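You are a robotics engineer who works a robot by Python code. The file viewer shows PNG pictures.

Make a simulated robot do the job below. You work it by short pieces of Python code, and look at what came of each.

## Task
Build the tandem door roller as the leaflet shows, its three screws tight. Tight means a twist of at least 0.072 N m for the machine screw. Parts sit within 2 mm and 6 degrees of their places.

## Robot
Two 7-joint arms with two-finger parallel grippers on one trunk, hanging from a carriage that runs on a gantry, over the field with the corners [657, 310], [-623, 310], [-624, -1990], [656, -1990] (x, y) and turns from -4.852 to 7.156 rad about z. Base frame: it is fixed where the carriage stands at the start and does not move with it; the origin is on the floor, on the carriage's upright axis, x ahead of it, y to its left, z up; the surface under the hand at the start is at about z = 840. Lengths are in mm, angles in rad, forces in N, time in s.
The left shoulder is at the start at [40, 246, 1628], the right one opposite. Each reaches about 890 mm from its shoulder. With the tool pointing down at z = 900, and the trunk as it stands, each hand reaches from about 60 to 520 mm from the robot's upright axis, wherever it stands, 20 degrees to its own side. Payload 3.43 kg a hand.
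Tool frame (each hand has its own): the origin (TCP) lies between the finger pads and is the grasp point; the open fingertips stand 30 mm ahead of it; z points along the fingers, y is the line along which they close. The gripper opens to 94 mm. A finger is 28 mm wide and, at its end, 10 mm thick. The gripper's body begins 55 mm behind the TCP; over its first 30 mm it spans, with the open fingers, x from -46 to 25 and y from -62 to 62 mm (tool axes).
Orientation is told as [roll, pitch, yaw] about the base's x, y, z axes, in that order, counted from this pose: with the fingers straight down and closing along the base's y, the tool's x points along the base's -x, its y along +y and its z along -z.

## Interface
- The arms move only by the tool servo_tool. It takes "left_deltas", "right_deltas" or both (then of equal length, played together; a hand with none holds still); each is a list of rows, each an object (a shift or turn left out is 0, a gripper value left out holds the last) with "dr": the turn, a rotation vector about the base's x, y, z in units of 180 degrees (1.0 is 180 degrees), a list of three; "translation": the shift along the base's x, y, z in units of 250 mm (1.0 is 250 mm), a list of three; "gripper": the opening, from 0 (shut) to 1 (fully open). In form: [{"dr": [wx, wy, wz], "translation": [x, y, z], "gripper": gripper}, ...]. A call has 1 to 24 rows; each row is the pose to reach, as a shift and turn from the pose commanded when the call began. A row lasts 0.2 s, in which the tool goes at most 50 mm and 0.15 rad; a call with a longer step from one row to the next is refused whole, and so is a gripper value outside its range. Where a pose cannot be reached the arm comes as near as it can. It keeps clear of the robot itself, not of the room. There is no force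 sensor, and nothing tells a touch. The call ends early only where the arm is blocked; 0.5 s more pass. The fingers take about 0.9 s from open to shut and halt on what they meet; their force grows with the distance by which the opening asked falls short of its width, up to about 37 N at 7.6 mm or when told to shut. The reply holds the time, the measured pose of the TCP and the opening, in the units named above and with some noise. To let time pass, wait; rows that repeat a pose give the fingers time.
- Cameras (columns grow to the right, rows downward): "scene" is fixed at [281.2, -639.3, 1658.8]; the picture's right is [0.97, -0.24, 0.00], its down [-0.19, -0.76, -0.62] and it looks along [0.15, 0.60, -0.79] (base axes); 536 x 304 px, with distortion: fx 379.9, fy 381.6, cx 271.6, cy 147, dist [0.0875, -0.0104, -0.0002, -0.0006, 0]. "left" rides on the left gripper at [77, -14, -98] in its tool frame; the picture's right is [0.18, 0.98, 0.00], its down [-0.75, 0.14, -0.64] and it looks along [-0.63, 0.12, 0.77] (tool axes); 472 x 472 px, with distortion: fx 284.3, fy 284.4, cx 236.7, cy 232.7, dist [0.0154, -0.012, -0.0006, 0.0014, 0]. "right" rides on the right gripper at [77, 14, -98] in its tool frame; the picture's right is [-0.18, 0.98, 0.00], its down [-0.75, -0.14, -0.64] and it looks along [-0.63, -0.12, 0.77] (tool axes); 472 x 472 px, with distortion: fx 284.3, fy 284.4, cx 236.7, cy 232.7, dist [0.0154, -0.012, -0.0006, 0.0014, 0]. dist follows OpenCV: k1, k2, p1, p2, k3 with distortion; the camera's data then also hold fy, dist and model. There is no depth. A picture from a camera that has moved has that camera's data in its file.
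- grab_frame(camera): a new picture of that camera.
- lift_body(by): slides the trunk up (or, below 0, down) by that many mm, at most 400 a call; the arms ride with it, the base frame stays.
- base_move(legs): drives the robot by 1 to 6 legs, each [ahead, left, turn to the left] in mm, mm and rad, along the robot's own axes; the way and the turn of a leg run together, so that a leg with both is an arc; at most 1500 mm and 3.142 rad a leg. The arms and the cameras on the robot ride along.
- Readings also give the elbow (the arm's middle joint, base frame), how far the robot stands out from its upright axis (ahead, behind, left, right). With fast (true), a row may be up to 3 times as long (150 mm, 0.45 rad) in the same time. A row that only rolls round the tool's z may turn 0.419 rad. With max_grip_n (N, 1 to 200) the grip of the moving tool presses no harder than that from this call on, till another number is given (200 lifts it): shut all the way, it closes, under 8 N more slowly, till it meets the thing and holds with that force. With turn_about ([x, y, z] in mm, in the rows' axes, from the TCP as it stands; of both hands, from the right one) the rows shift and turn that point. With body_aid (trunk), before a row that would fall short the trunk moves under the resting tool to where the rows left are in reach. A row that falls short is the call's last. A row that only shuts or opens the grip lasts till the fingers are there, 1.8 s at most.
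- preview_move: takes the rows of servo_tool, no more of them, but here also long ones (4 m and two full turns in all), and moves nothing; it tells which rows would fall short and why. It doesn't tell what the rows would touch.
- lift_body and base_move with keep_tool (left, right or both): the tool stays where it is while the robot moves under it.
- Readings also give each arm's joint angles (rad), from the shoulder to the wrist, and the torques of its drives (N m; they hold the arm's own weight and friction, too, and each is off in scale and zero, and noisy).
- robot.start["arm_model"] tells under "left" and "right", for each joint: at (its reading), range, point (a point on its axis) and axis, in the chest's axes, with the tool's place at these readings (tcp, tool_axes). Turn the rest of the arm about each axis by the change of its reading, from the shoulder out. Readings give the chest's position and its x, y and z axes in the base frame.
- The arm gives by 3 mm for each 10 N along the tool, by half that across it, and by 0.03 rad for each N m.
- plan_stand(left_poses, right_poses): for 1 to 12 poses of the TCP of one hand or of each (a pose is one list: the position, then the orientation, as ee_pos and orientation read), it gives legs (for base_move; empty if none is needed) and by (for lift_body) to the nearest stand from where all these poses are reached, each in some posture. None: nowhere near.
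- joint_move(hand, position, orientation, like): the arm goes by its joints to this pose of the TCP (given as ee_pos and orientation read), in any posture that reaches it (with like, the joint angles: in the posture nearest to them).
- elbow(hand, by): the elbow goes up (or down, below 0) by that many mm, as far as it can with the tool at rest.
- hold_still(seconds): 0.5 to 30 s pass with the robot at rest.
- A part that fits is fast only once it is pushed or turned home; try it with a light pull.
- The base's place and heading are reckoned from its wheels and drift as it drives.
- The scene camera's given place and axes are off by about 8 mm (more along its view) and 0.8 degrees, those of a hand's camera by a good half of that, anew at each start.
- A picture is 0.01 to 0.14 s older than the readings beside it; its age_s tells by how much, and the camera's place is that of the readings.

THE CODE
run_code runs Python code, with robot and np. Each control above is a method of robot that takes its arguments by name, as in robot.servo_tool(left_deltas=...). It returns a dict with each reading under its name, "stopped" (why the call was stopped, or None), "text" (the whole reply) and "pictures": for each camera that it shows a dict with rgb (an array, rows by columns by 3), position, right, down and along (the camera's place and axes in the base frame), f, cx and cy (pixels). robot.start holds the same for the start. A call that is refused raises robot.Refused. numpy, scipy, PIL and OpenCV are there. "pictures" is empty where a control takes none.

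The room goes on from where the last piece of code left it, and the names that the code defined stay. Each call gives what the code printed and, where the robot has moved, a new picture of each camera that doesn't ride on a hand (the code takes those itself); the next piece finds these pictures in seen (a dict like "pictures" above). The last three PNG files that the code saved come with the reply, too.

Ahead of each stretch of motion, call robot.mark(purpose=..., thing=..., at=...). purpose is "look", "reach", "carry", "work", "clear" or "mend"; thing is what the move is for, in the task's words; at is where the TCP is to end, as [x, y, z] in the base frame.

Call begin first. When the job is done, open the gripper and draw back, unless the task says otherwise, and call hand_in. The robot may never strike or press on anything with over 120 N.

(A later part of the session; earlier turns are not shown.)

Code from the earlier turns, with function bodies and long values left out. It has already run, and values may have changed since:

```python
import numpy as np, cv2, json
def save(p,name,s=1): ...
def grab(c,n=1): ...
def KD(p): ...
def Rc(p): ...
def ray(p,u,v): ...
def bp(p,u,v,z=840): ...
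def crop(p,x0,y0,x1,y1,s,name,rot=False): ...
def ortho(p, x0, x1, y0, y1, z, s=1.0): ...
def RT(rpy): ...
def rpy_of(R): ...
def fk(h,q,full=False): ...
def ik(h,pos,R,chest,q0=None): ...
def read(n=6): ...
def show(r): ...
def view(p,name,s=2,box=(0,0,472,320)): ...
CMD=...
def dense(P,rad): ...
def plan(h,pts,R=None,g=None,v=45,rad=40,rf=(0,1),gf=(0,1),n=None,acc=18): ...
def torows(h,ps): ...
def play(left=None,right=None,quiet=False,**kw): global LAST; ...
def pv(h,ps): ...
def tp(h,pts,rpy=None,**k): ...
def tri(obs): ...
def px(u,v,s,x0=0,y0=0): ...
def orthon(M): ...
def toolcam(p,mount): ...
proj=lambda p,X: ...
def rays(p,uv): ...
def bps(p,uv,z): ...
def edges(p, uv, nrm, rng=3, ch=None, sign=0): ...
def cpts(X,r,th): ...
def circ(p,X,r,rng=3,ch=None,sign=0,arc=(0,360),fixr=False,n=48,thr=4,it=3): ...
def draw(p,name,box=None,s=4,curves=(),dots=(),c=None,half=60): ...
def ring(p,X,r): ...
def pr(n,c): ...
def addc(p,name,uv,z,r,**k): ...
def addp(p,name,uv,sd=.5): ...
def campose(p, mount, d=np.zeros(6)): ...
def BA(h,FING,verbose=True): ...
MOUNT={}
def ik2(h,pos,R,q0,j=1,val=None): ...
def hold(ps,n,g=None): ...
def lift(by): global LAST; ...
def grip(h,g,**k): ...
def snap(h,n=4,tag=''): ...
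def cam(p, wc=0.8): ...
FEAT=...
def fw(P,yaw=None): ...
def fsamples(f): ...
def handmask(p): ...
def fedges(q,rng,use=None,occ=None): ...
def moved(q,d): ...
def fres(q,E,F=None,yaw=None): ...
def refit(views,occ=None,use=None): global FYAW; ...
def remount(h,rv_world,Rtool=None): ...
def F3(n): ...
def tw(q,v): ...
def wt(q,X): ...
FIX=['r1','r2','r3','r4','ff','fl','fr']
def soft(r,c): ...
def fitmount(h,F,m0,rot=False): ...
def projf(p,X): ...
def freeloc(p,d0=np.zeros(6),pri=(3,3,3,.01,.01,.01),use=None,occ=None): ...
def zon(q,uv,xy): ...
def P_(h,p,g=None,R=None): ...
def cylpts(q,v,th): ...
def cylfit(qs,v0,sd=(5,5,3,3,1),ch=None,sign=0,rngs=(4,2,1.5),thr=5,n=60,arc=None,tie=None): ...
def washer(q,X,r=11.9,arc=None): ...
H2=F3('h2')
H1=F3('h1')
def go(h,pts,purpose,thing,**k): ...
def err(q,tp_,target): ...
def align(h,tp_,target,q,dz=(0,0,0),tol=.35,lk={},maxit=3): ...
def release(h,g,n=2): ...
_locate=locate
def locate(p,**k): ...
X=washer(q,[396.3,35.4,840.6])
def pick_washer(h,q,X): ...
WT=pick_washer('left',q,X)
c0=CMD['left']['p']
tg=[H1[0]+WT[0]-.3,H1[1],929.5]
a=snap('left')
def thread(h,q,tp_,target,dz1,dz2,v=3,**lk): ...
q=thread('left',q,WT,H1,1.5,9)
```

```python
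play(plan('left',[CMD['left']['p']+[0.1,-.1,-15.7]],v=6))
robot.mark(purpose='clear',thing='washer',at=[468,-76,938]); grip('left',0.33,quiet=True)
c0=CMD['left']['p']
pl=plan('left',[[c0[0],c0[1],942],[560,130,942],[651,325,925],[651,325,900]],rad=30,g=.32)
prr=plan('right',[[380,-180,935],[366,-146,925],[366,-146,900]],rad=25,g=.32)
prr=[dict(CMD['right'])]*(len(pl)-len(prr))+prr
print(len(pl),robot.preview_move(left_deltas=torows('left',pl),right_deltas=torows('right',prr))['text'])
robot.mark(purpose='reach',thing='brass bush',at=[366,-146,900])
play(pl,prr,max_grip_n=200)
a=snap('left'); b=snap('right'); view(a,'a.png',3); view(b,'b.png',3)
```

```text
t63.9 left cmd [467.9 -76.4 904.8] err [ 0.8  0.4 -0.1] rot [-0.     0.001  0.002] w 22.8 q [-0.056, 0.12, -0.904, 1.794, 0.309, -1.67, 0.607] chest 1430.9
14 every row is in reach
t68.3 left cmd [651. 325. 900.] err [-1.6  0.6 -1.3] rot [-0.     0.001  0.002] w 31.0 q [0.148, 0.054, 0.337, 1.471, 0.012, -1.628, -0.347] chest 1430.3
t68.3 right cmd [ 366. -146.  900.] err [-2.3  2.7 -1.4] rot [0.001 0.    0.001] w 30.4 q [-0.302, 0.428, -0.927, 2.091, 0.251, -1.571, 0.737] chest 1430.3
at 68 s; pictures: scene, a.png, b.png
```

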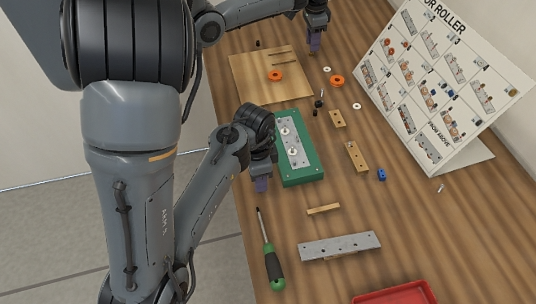

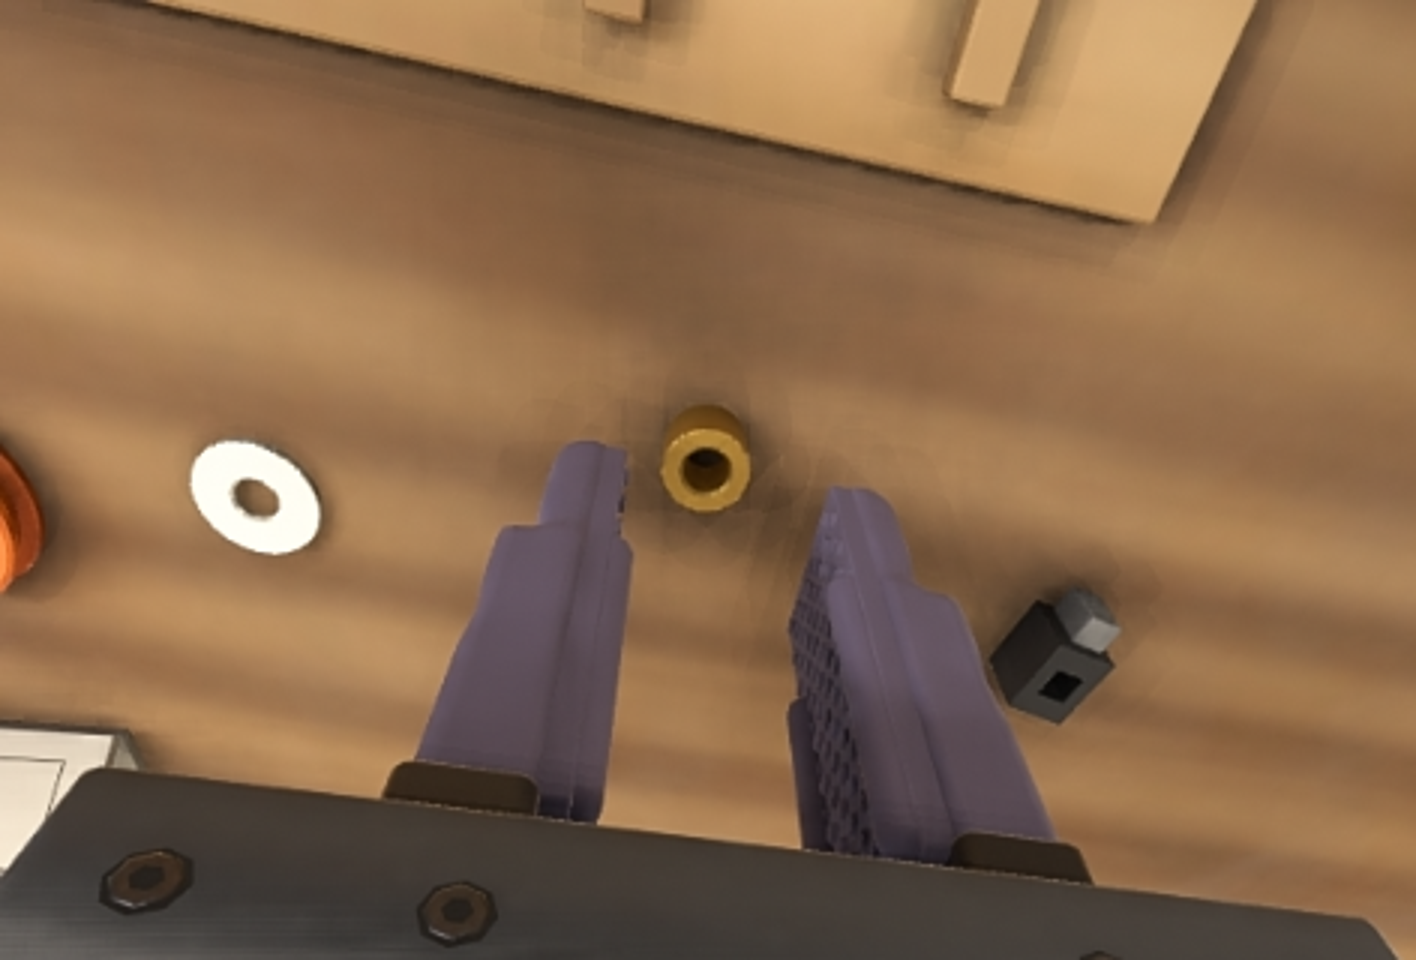

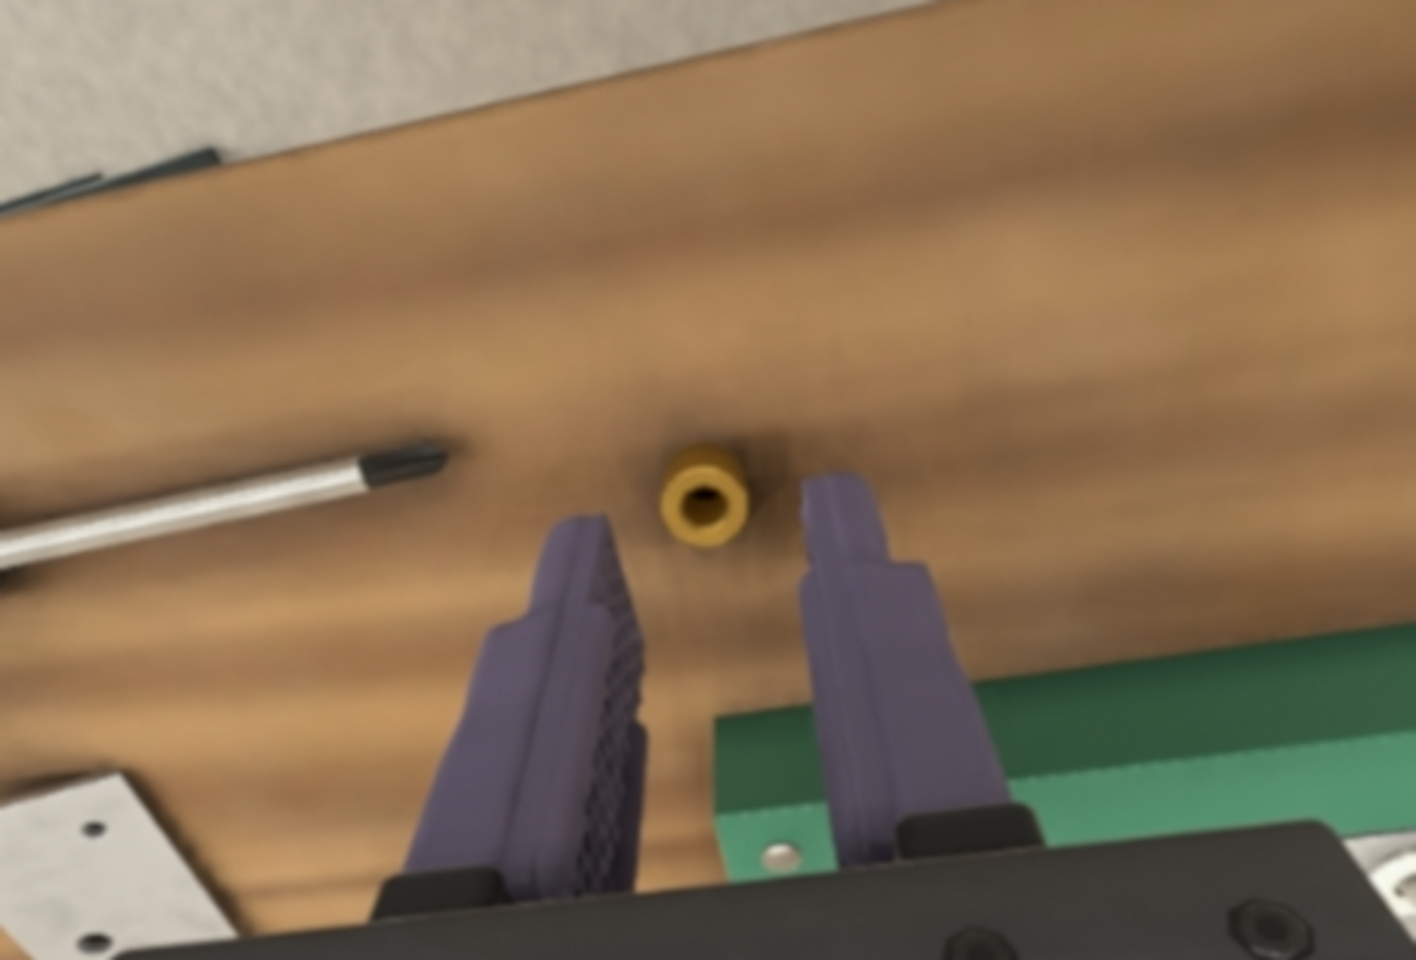

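```python
for h,o in (('left',[.4,0,-1.0]),('right',[-1.7,.7,-.2])): CMD[h]['p']=CMD[h]['p']+o
a['cmd']=CMD['left']['p'].copy(); b['cmd']=CMD['right']['p'].copy()
def cam(p,wc=.4):
    q=campose(p,MOUNT[p['cam']]); 
    if 'cmd' in p:
        d=wc*(p['cmd']-q['T'])+(1-wc)*np.array([0,0,-.3]); q['position']=q['position']+d; q['T']=q['T']+d
    return q
PBA,PBB=a,b
qa=cam(a); qb=cam(b)
XA=washer(qa,bp(qa,*px(256,497,3),840.6)); print('washA',XA)
for q,uv in ((qa,px(706,470,3)),(qb,px(705,504,3))):
    X=bp(q,*uv,851.5)
    c1=circ(q,X,7.5,arc=(-100,100),ch=[1,1,-1],sign=-1); pr('outer far',c1)
    c1=circ(q,X,7.5,ch=[1,1,-1],sign=-1,rng=2); pr('outer',c1)
    c2=circ(q,X,4.3,ch=[1,1,0],sign=1,rng=2); pr('inner',c2)
    c3=circ(q,[*c1['X'][:2],838.5],c1['r'],arc=(120,240),ch=[0,0,1],sign=1,fixr=True,thr=2); pr('foot',c3)
    draw(q,'a.png' if q is qa else 'b.png',c=c1['uv'],s=16,half=30,curves=[(ring(q,c1['X'],c1['r']),'red'),(ring(q,c2['X'],c2['r']),'red'),(ring(q,[*c1['X'][:2],838.5],c1['r']),'cyan')])
```

```text
cyl [673.8  238.55 839.88 839.88  11.9 ] sd [0.18 0.14 0.3  0.3  0.  ] med 0.09 [60]
washA [673.79957248 238.5531705  839.8768777 ]
outer far [646.18 323.25 851.5 ] r 7.82 med 0.07 n 26
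outer [646.2  323.22 851.5 ] r 7.8 med 0.08 n 48
inner [646.04 323.22 851.5 ] r 4.24 med 0.08 n 48
foot [646.87 323.43 838.5 ] r 7.8 med 0.05 n 16
outer far [ 360.4  -146.13  851.5 ] r 7.87 med 0.05 n 26
outer [ 360.23 -146.12  851.5 ] r 7.96 med 0.07 n 48
inner [ 360.16 -146.29  851.5 ] r 4.04 med 0.1 n 48
foot [ 361.24 -146.4   838.5 ] r 7.96 med 0.08 n 16
at 68 s; pictures: a.png, b.png
```

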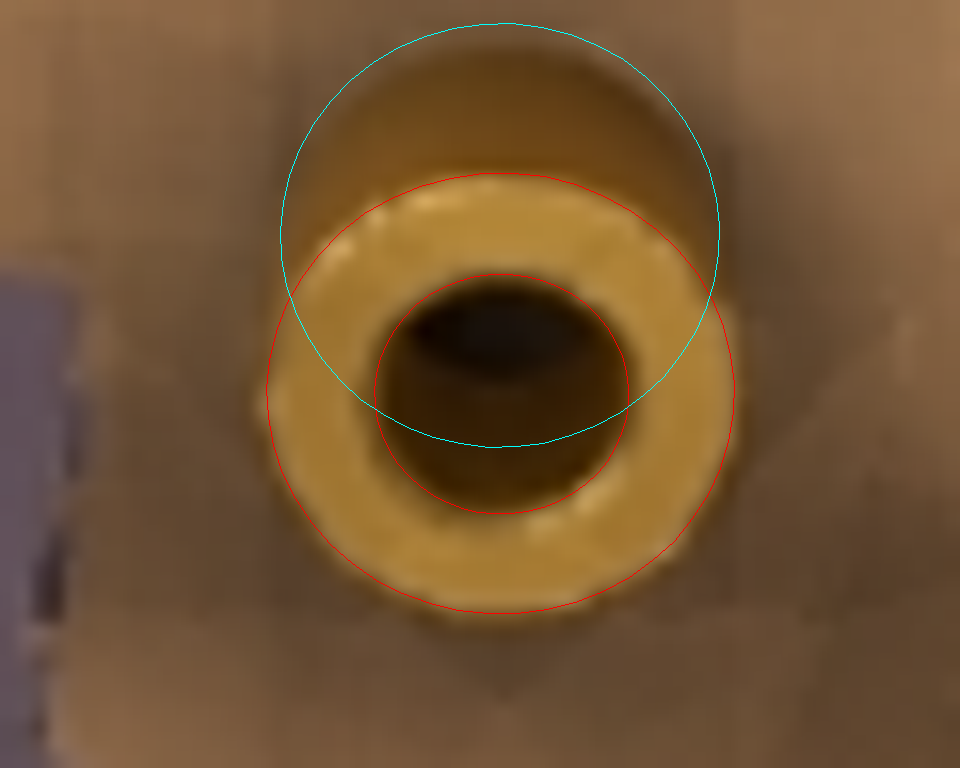

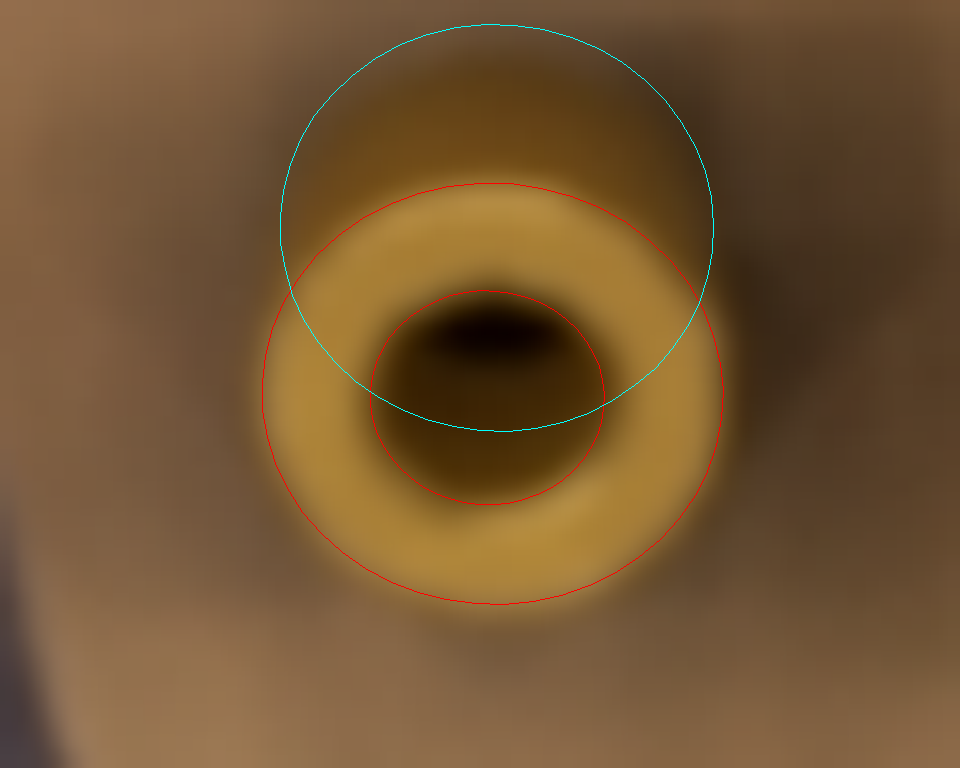

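```python
def top_ring(q,X,r,**k):
    return circ(q,X,r,rng=3,**k)
XB={'left':circ(qa,[646.5,323.3,850.3],7.8,ch=[1,1,-1],sign=-1)['X'],'right':circ(qb,[360.7,-146.1,850.3],7.9,ch=[1,1,-1],sign=-1)['X']}
T={}
for h,q in (('left',qa),('right',qb)):
    d=np.array([XB[h][0]+1.5,XB[h][1],871.8])-q['T']; c0=CMD[h]['p']; T[h]=plan(h,[c0+[d[0],d[1],d[2]*.45],c0+d],v=13,rad=6,g=.26)
robot.mark(purpose='reach',thing='brass bush',at=[float(v) for v in T['right'][-1]['p']])
play(T['left'],T['right'])
pre={h:snap(h) for h in T}
play(release('left',0,1),release('right',0,1))
BT={}
for h in T:
    for p in (pre[h],snap(h)):
        q=cam(p); c=circ(q,tw(q,[1.5,0,21.5]),7.85,ch=[1,1,-1],sign=-1,arc=[(-60,60),(120,240)],rng=4); ci=circ(q,c['X'],4.2,ch=[1,1,0],sign=1,rng=2)
        print(h,wt(q,c['X']).round(2),round(c['r'],2),wt(q,ci['X']).round(2),round(ci['r'],2),q['T'].round(1))
    BT[h]=wt(q,(c['X']+ci['X'])/2)
    draw(q,'a.png' if h=='left' else 'b.png',c=c['uv'],s=10,half=40,curves=[(ring(q,c['X'],c['r']),'red'),(ring(q,ci['X'],ci['r']),'red')])
```

```text
t69.7 left cmd [648.8 322.9 871.7] err [-1.6  1.8  0.5] rot [-0.     0.001  0.002] w 25.0 q [0.145, 0.051, 0.339, 1.4, 0.01, -1.552, -0.347] chest 1430.3
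t69.7 right cmd [ 363.3 -147.7  872.4] err [ 0.8  0.2 -0.4] rot [0.    0.    0.001] w 24.4 q [-0.332, 0.401, -0.887, 2.012, 0.244, -1.496, 0.7] chest 1430.3
t70.5 left cmd [648.8 322.9 871.7] err [-1.7  1.8  0.5] rot [-0.     0.001  0.002] w 14.7 q [0.145, 0.051, 0.339, 1.4, 0.01, -1.552, -0.347] chest 1430.3
t70.5 right cmd [ 363.3 -147.7  872.4] err [ 0.7  0.2 -0.4] rot [0.    0.    0.001] w 14.8 q [-0.332, 0.401, -0.887, 2.011, 0.244, -1.496, 0.7] chest 1430.3
left [ 0.53 -0.84 21.5 ] 7.98 [ 0.74 -0.73 21.5 ] 4.34 [648.2 323.9 871.7]
left [ 0.45  0.04 21.5 ] 8.03 [ 6.30e-01 -2.00e-02  2.15e+01] 4.17 [648.1 323.9 871.7]
right [ 2.15  1.06 21.5 ] 8.12 [ 1.83  1.1  21.5 ] 4.67 [ 363.8 -147.2  872.3]
right [ 2.22 -0.19 21.5 ] 8.16 [ 2.07 -0.35 21.5 ] 4.37 [ 363.8 -147.2  872.3]
at 71 s; pictures: scene, a.png, b.png
```

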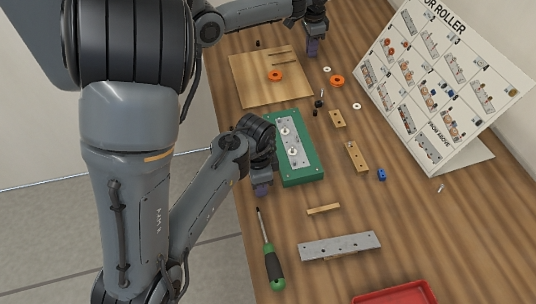

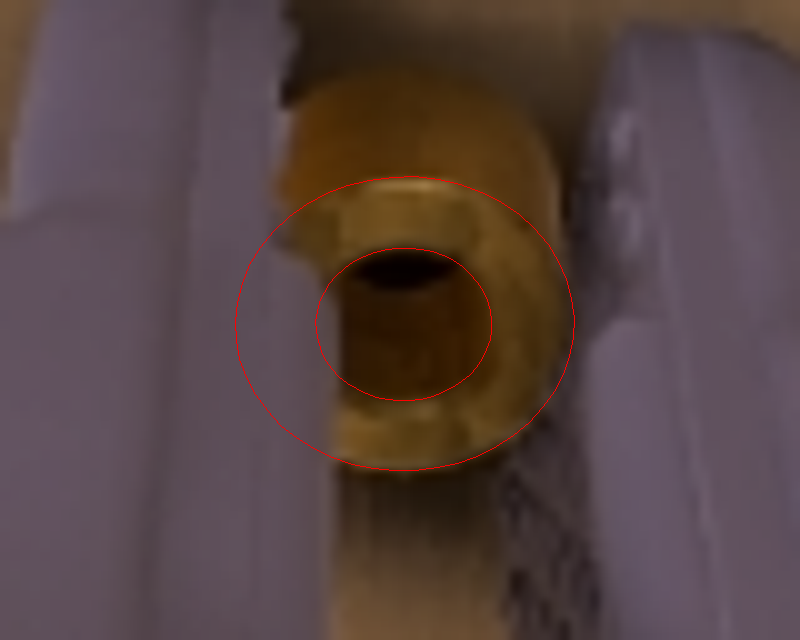

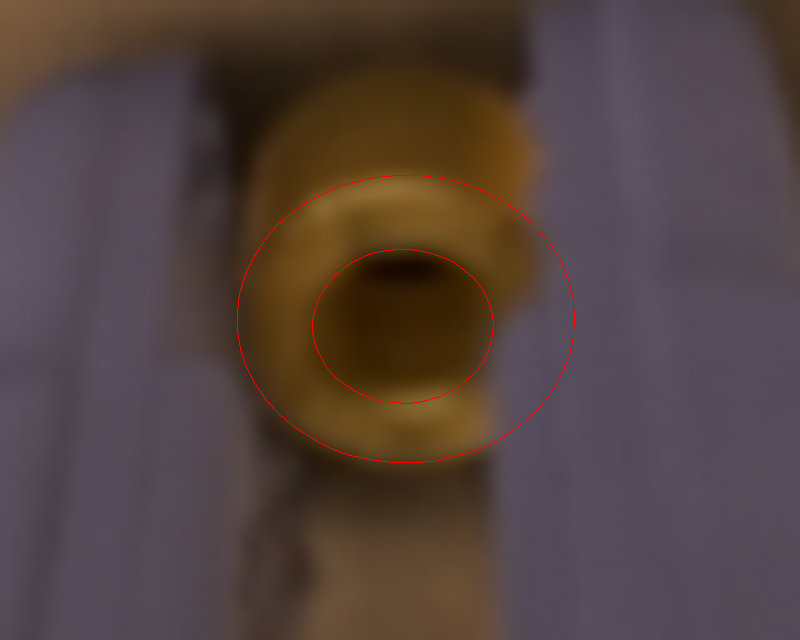

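```python
BT['left']=np.array([.8,0,33.3]); BT['right']=np.array([2.5,-.2,33.6])
cl,cr=CMD['left']['p'],CMD['right']['p']
tg=[H1[0]+BT['right'][0],H1[1],932.5]
prr=plan('right',[[cr[0],cr[1],935],[420,-110,950],[tg[0],tg[1],946],tg],rad=25)
pl=plan('left',[[cl[0],cl[1],930],[560,210,940]],rad=30)
n=max(len(pl),len(prr)); print(robot.preview_move(left_deltas=torows('left',pl+[pl[-1]]*(n-len(pl))),right_deltas=torows('right',prr+[prr[-1]]*(n-len(prr))))['text'])
robot.mark(purpose='carry',thing='brass bush',at=tg)
play(pl,prr)
b=snap('right'); q=locate(b); print(err(q,BT['right'],H1)); a=snap('left'); PLM=a
X=tw(q,BT['right']); draw(q,'a.png',c=projf(q,X)[0],s=10,half=50,curves=[(ring(q,X,8),'red'),(ring(q,X+[0,0,12],8),'red'),(ring(q,H1+[0,0,23],2.7),'yellow'),(ring(q,H1+[0,0,2],11.9),'yellow')]); view(a,'b.png',3)
```

```text
every row is in reach
t72.4 left cmd [560. 210. 940.] err [-1.2  1.   1.4] rot [ 0.    -0.001  0.002] w 14.7 q [-0.178, -0.003, 0.08, 1.941, 0.058, -1.763, -0.131] chest 1430.3
t72.4 right cmd [470.1 -76.8 932.5] err [ 0.7 -0.   1.1] rot [0.    0.    0.001] w 14.8 q [-0.068, 0.138, -0.857, 1.894, 0.215, -1.749, 0.646] chest 1430.3
loc T [471.34 -75.75 932.53] T-cmd [1.19 1.02 0.03] rpy [-0.0018  0.0033  0.0012] med 0.1 n 234 sd [0.06 0.1  0.08] nest [-0.05  0.19] s0 s1 s2 r2 r3 r4 pn pf pl pr ff fr 
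(array([-1.08163592, -0.75649947]), array([468.73124702, -76.01263983, 898.93848292]))
at 72 s; pictures: scene, a.png, b.png
```

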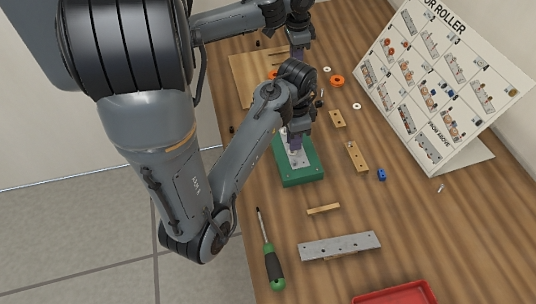

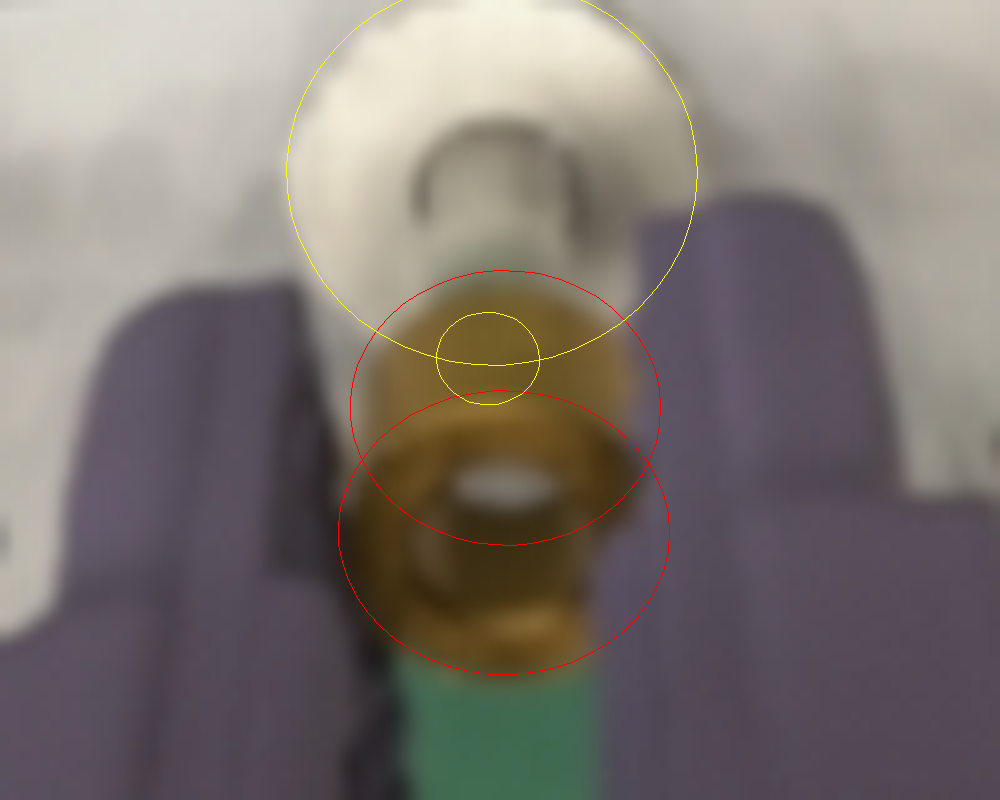

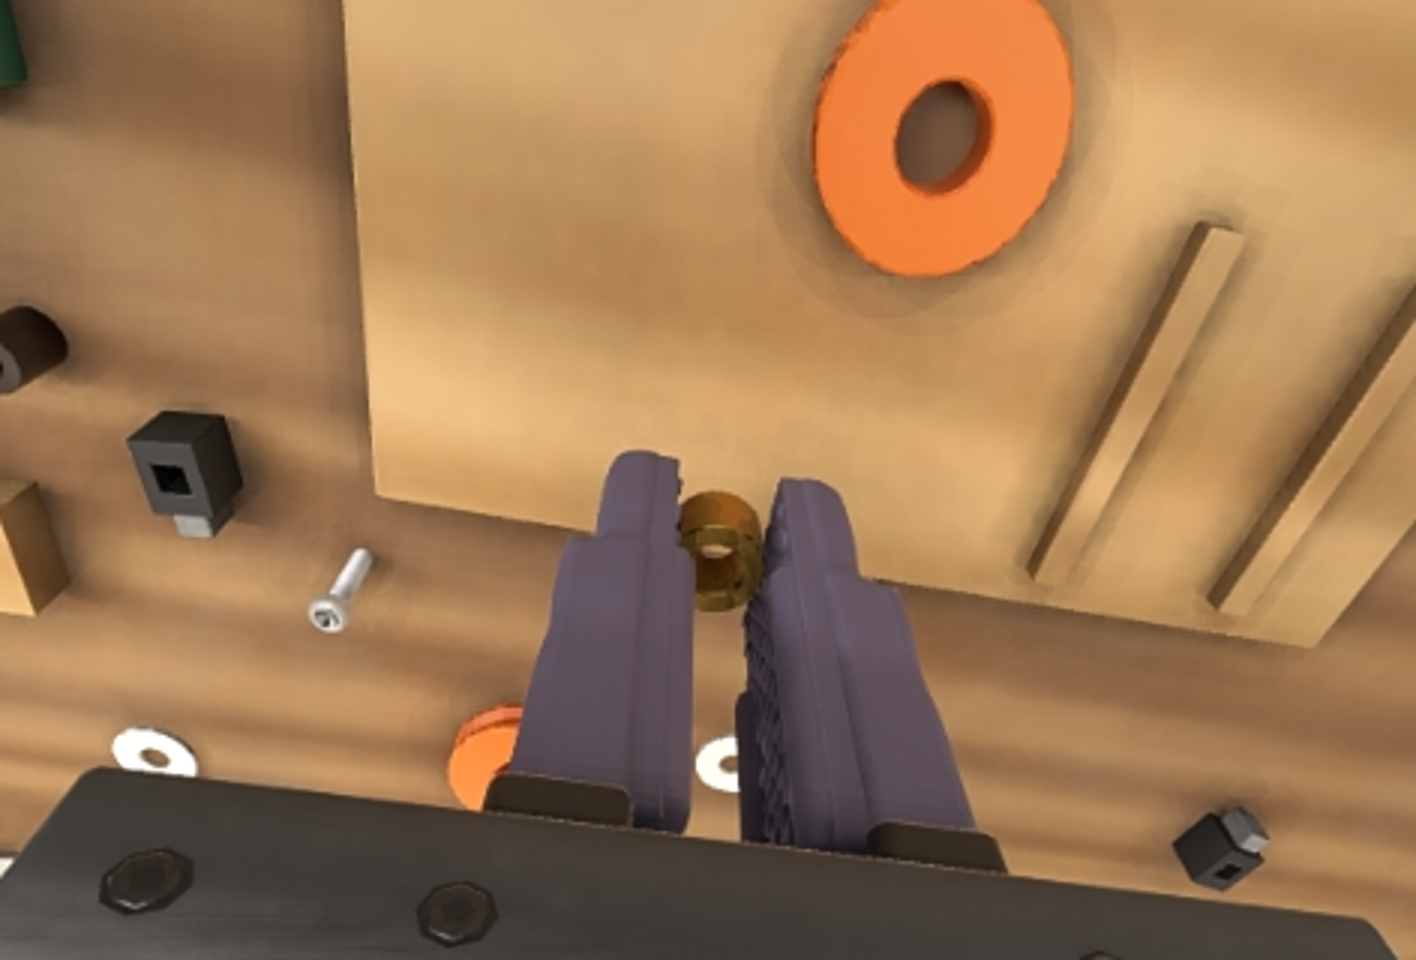

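```python
BT['right']=np.array([2.2,-.2,33.6])
q=thread('right',q,BT['right'],H1,2.5,9.5)
X=tw(q,BT['right']); draw(q,'a.png',c=projf(q,X)[0],s=10,half=50,curves=[(ring(q,X,8),'red'),(ring(q,X+[0,0,12],8),'red'),(ring(q,H1+[0,0,23],2.7),'yellow')])
```

```text
t73.8 right cmd [468.8 -77.5 923. ] err [-0.4  0.4  1.3] rot [0.003 0.    0.001] w 14.8 q [-0.08, 0.14, -0.852, 1.878, 0.216, -1.721, 0.641] chest 1430.3
loc T [469.72 -76.75 923.43] T-cmd [0.95 0.78 0.43] rpy [0.0013 0.0029 0.001 ] med 0.12 n 207 sd [0.06 0.09 0.08] nest [-0.02  0.26] s0 s1 s2 r3 r4 pn pf pr ff fr 
  part at [467.42 -76.91 889.84] to go [0.23 0.14]
at 74 s; pictures: scene, a.png
```

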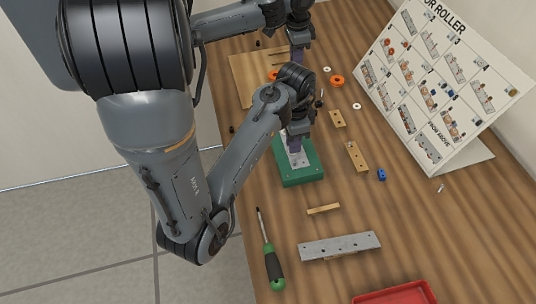

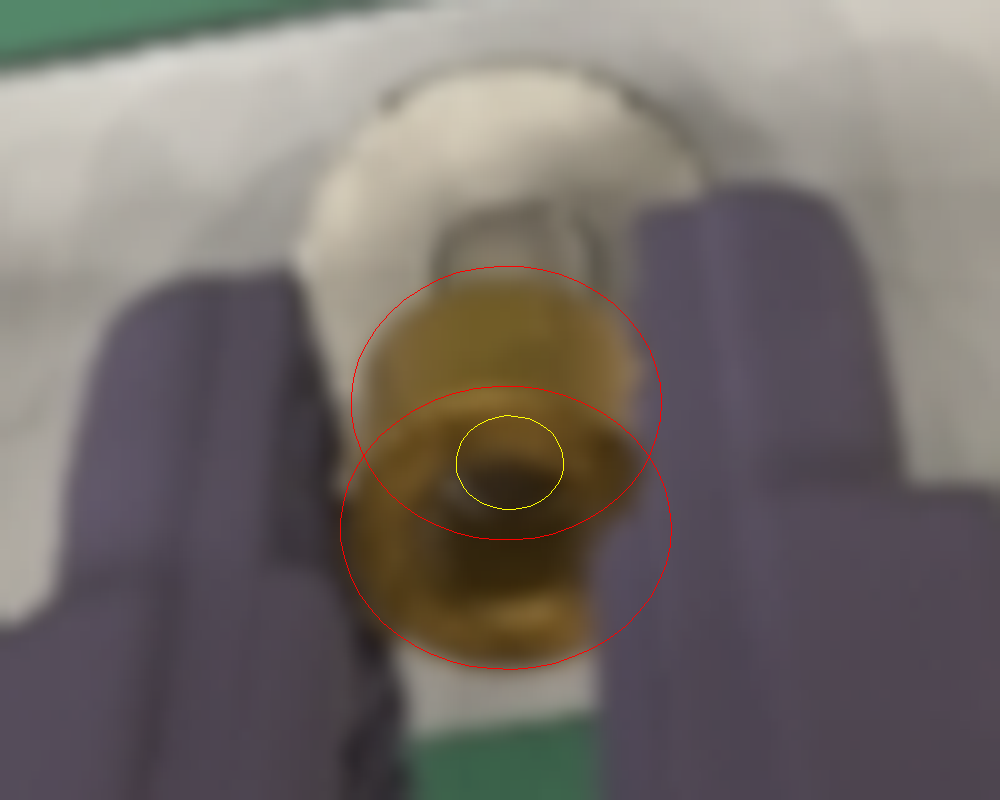

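```python
play(None,plan('right',[CMD['right']['p']+[.1,.1,-18.3]],v=5))
b=snap('right'); q=locate(b); print(tw(q,BT['right']))
X=tw(q,BT['right']); draw(q,'a.png',c=projf(q,X)[0],s=10,half=50,curves=[(ring(q,X+[0,0,12],8),'red'),(ring(q,H1+[0,0,23],2.7),'yellow')])
```

```text
t74.9 right cmd [468.9 -77.4 904.7] err [-0.4  2.   3.5] rot [-0.     0.002  0.001] w 14.8 q [-0.087, 0.133, -0.848, 1.834, 0.215, -1.681, 0.635] chest 1430.5
loc T [469.66 -76.59 907.9 ] T-cmd [0.79 0.84 3.2 ] rpy [-0.0018  0.005   0.0004] med 0.1 n 197 sd [0.04 0.07 0.07] nest [0.27 0.23] s0 s2 r3 r4 pn pf pr ff fr 
[467.28727871 -76.85137142 874.31414479]
at 75 s; pictures: scene, a.png
```

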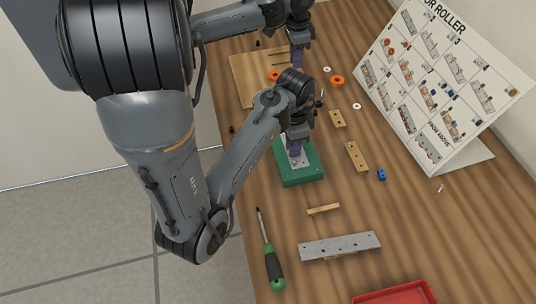

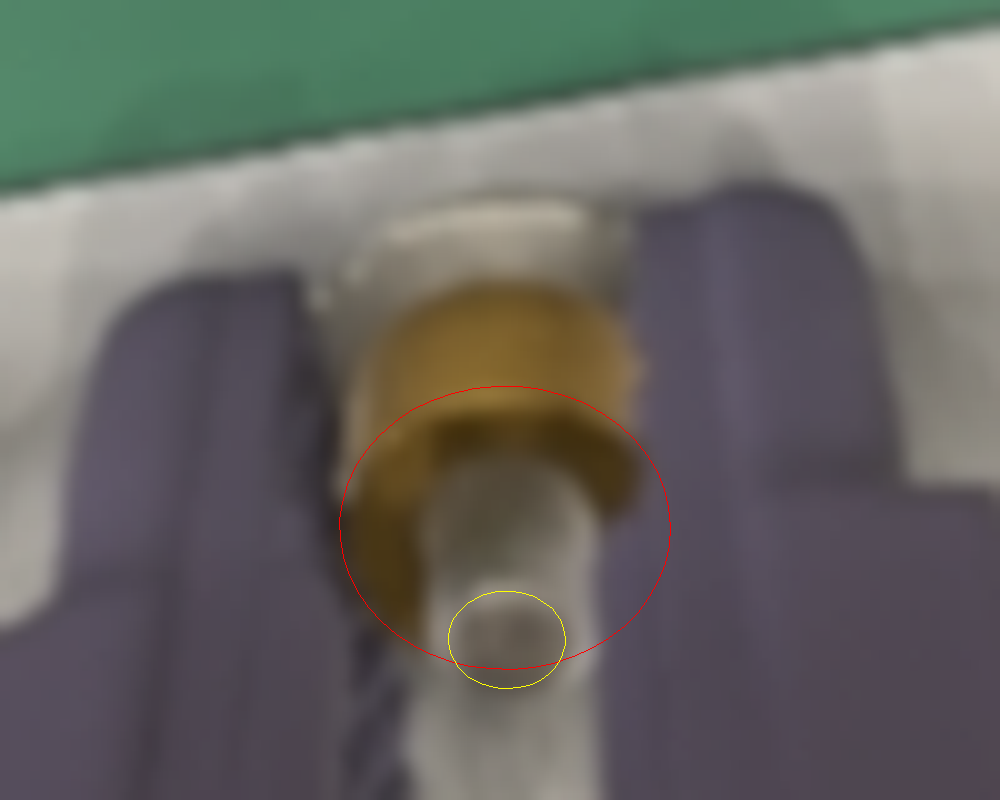

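```python
def both(pl,prr,purpose,thing,at,lead=None,**k):
    n=max(len(pl),len(prr))
    pad=lambda h,ps,late: ([dict(CMD[h])]*(n-len(ps))+ps) if late else ps+[ps[-1]]*(n-len(ps))
    pl=pad('left',pl,lead=='right'); prr=pad('right',prr,lead=='left')
    s=max(1,int(np.ceil(n/24)))
    t=robot.preview_move(left_deltas=torows('left',pl[::-1][::s][::-1]),right_deltas=torows('right',prr[::-1][::s][::-1]))['text']
    if t!='every row is in reach': print(t); raise RuntimeError('not in reach')
    robot.mark(purpose=purpose,thing=thing,at=[float(v) for v in at]); return play(pl,prr,**k)
def letgo(h,g,thing,up=0):
    c=CMD[h]; robot.mark(purpose='clear',thing=thing,at=[float(v) for v in c['p']+[0,0,35]])
    ps=([P_(h,c['p']+[0,0,up])] if up else [])+[P_(h,c['p']+[0,0,up],g)]
    play(**{h:ps},quiet=True)
letgo('right',.26,'brass bush',up=2)
cr=CMD['right']['p']; tg=[H2[0]+BT['left'][0],H2[1],932]
prr=plan('right',[[cr[0],cr[1],945],[600,-170,940],[665,-190,925]],rad=25,g=.45,gf=(.2,1))
pl=plan('left',[[tg[0]+10,tg[1]+30,946],[tg[0],tg[1],943],tg],rad=20)
pl=[dict(CMD['left'])]*3+pl
both(pl,prr,'carry','brass bush',tg)
a=snap('left'); q=locate(a); print(err(q,BT['left'],H2)); PBLUE=snap('right')
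X=tw(q,BT['left']); draw(q,'a.png',s=4,curves=[(ring(q,X,8),'red'),(ring(q,X+[0,0,12],8),'red'),(ring(q,H1+[0,0,14],8),'yellow'),(ring(q,H1+[0,0,2],11.9),'yellow')]); view(PBLUE,'b.png',3)
```

```text
t78.7 left cmd [468.4  -4.7 932. ] err [ 0.8 -0.9  0. ] rot [-0.     0.001  0.002] w 14.7 q [-0.204, 0.183, -0.665, 2.002, 0.094, -1.731, 0.6] chest 1430.3
t78.7 right cmd [ 665. -190.  925.] err [-0.7  0.7  0.1] rot [-0.004  0.005  0.003] w 42.5 q [0.185, -0.044, -0.318, 1.501, 0.124, -1.696, 0.19] chest 1430.3
loc T [469.88  -5.21 931.7 ] T-cmd [ 1.47 -0.55 -0.3 ] rpy [0.0002 0.0008 0.0022] med 0.09 n 218 sd [0.06 0.08 0.07] nest [0.39 0.23] s0 s1 s2 r1 r2 r4 pn pf pl pr ff fl 
(array([-1.43925841,  0.54377882]), array([469.05557825,  -5.2037568 , 898.40539412]))
at 79 s; pictures: scene, a.png, b.png
```

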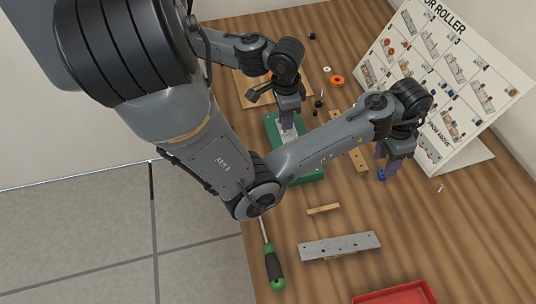

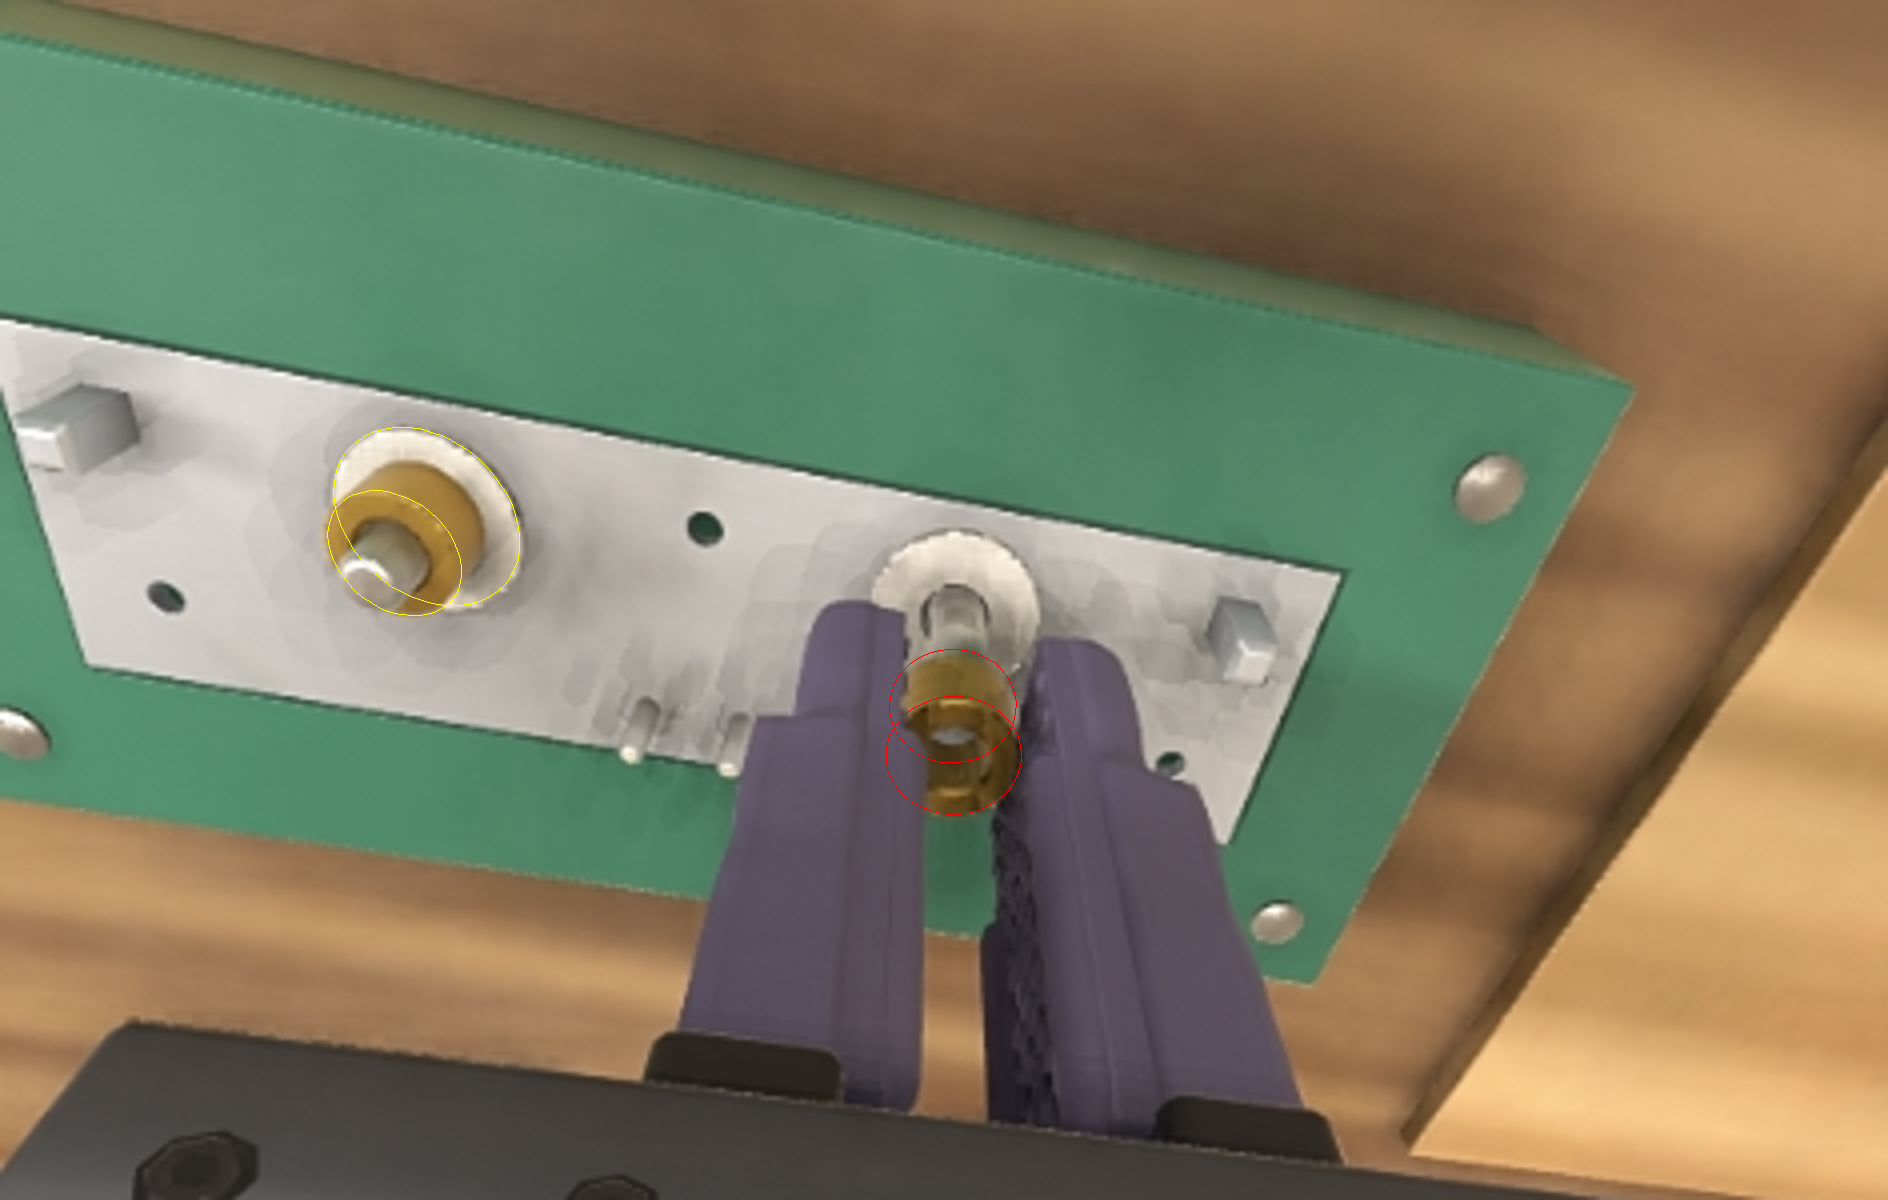

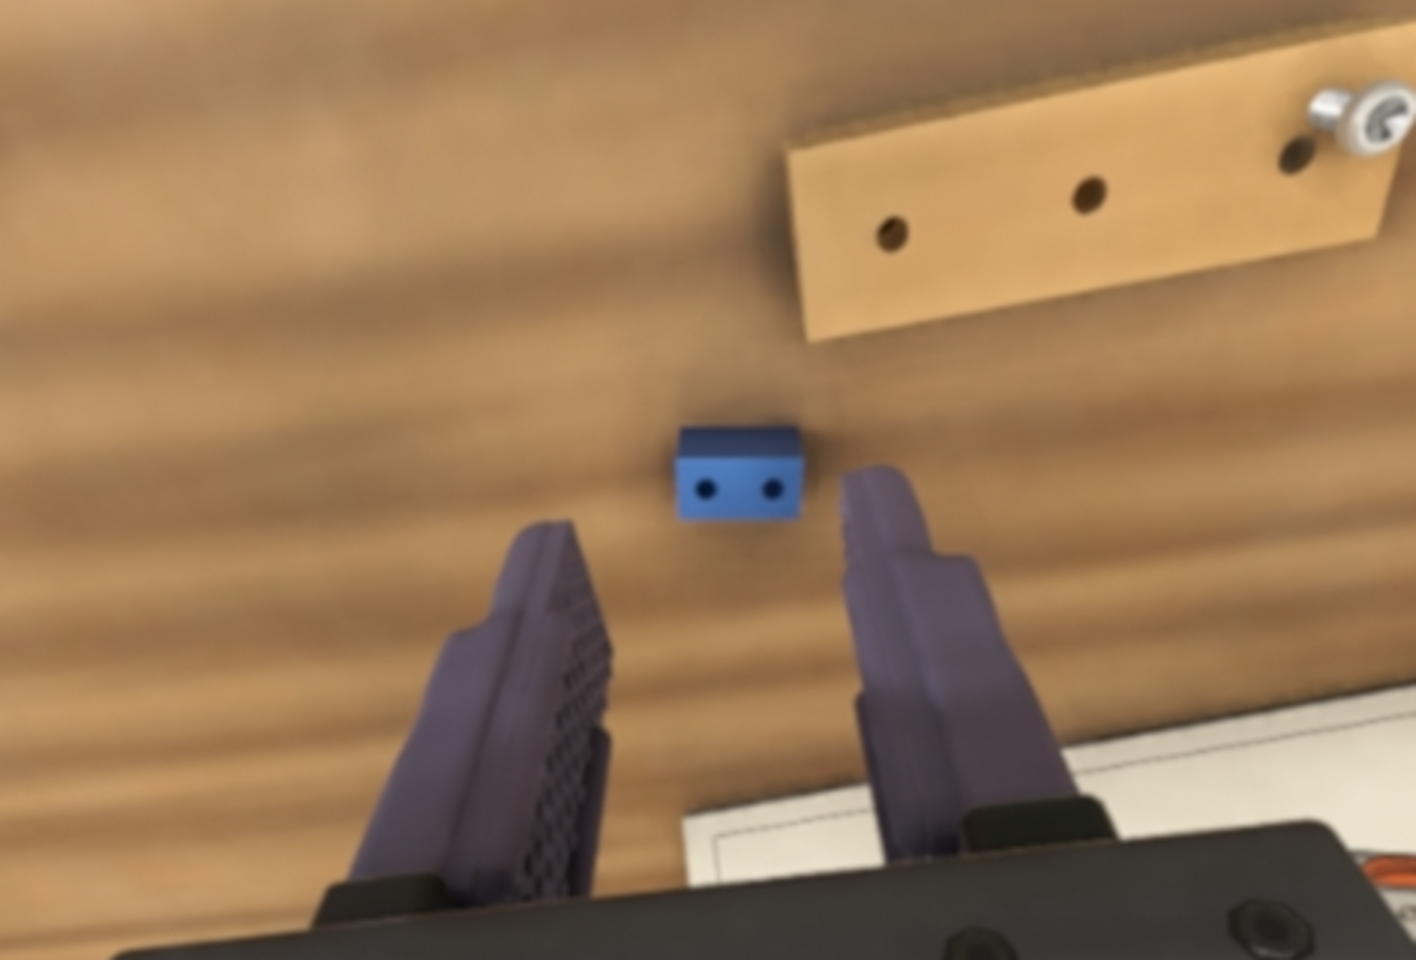

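```python
def settle(q):
    dx,dy=q['d'][6:8]
    for n in FIX:
        f=FEAT[n]
        if f[0]=='c': f[1]+=dx; f[2]+=dy
        elif f[0]=='x': f[1]+=dx
        else: f[1]+=dy
PB2=a; settle(q); q=locate(a); settle(q)
BT['left']=np.array([.6,0,33.3])
q=thread('left',q,BT['left'],H2,2,9)
X=tw(q,BT['left']); draw(q,'a.png',c=projf(q,X)[0],s=10,half=50,curves=[(ring(q,X+[0,0,12],8),'red'),(ring(q,H2+[0,0,23],2.7),'yellow')])
if X[2]<891.5:
    play(plan('left',[CMD['left']['p']+[*err(q,BT['left'],H2)[0]*.5,874-X[2]-2]],v=5))
    q=locate(snap('left')); X=tw(q,BT['left']); print(X)
    draw(q,'b.png',c=projf(q,X)[0],s=10,half=50,curves=[(ring(q,X+[0,0,12],8),'red'),(ring(q,H2+[0,0,23],2.7),'yellow')])
```

```text
loc T [469.83  -5.21 931.76] T-cmd [ 1.41 -0.55 -0.24] rpy [ 0.0005 -0.0001  0.0022] med 0.08 n 218 sd [0.06 0.08 0.07] nest [0.11 0.08] s0 s1 s2 r1 r2 r4 pn pf pl pr ff fl 
t80.0 left cmd [466.8  -4.1 923. ] err [-0.7  0.8  0.4] rot [-0.     0.001  0.002] w 14.7 q [-0.211, 0.187, -0.665, 1.984, 0.094, -1.705, 0.6] chest 1430.3
loc T [467.86  -4.33 923.06] T-cmd [ 1.06 -0.2   0.06] rpy [ 0.0012 -0.0012  0.0017] med 0.07 n 191 sd [0.06 0.07 0.07] nest [0.04 0.01] s0 s1 r1 r2 pn pf pl pr ff fl 
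  part at [467.3   -4.29 889.76] to go [ 0.31 -0.37]
t81.2 left cmd [467.   -4.3 905.2] err [ 0.1 -0.3  4. ] rot [ 0.    -0.001  0.002] w 14.7 q [-0.215, 0.183, -0.663, 1.944, 0.094, -1.662, 0.597] chest 1430.5
loc T [467.84  -4.45 908.06] T-cmd [ 0.88 -0.15  2.82] rpy [ 0.0011 -0.0015  0.0021] med 0.07 n 184 sd [0.04 0.06 0.06] nest [ 0.03 -0.02] s0 s1 r1 r2 pn pf pl ff fl 
[467.296239    -4.41794699 874.76304169]
at 81 s; pictures: scene, a.png, b.png
```

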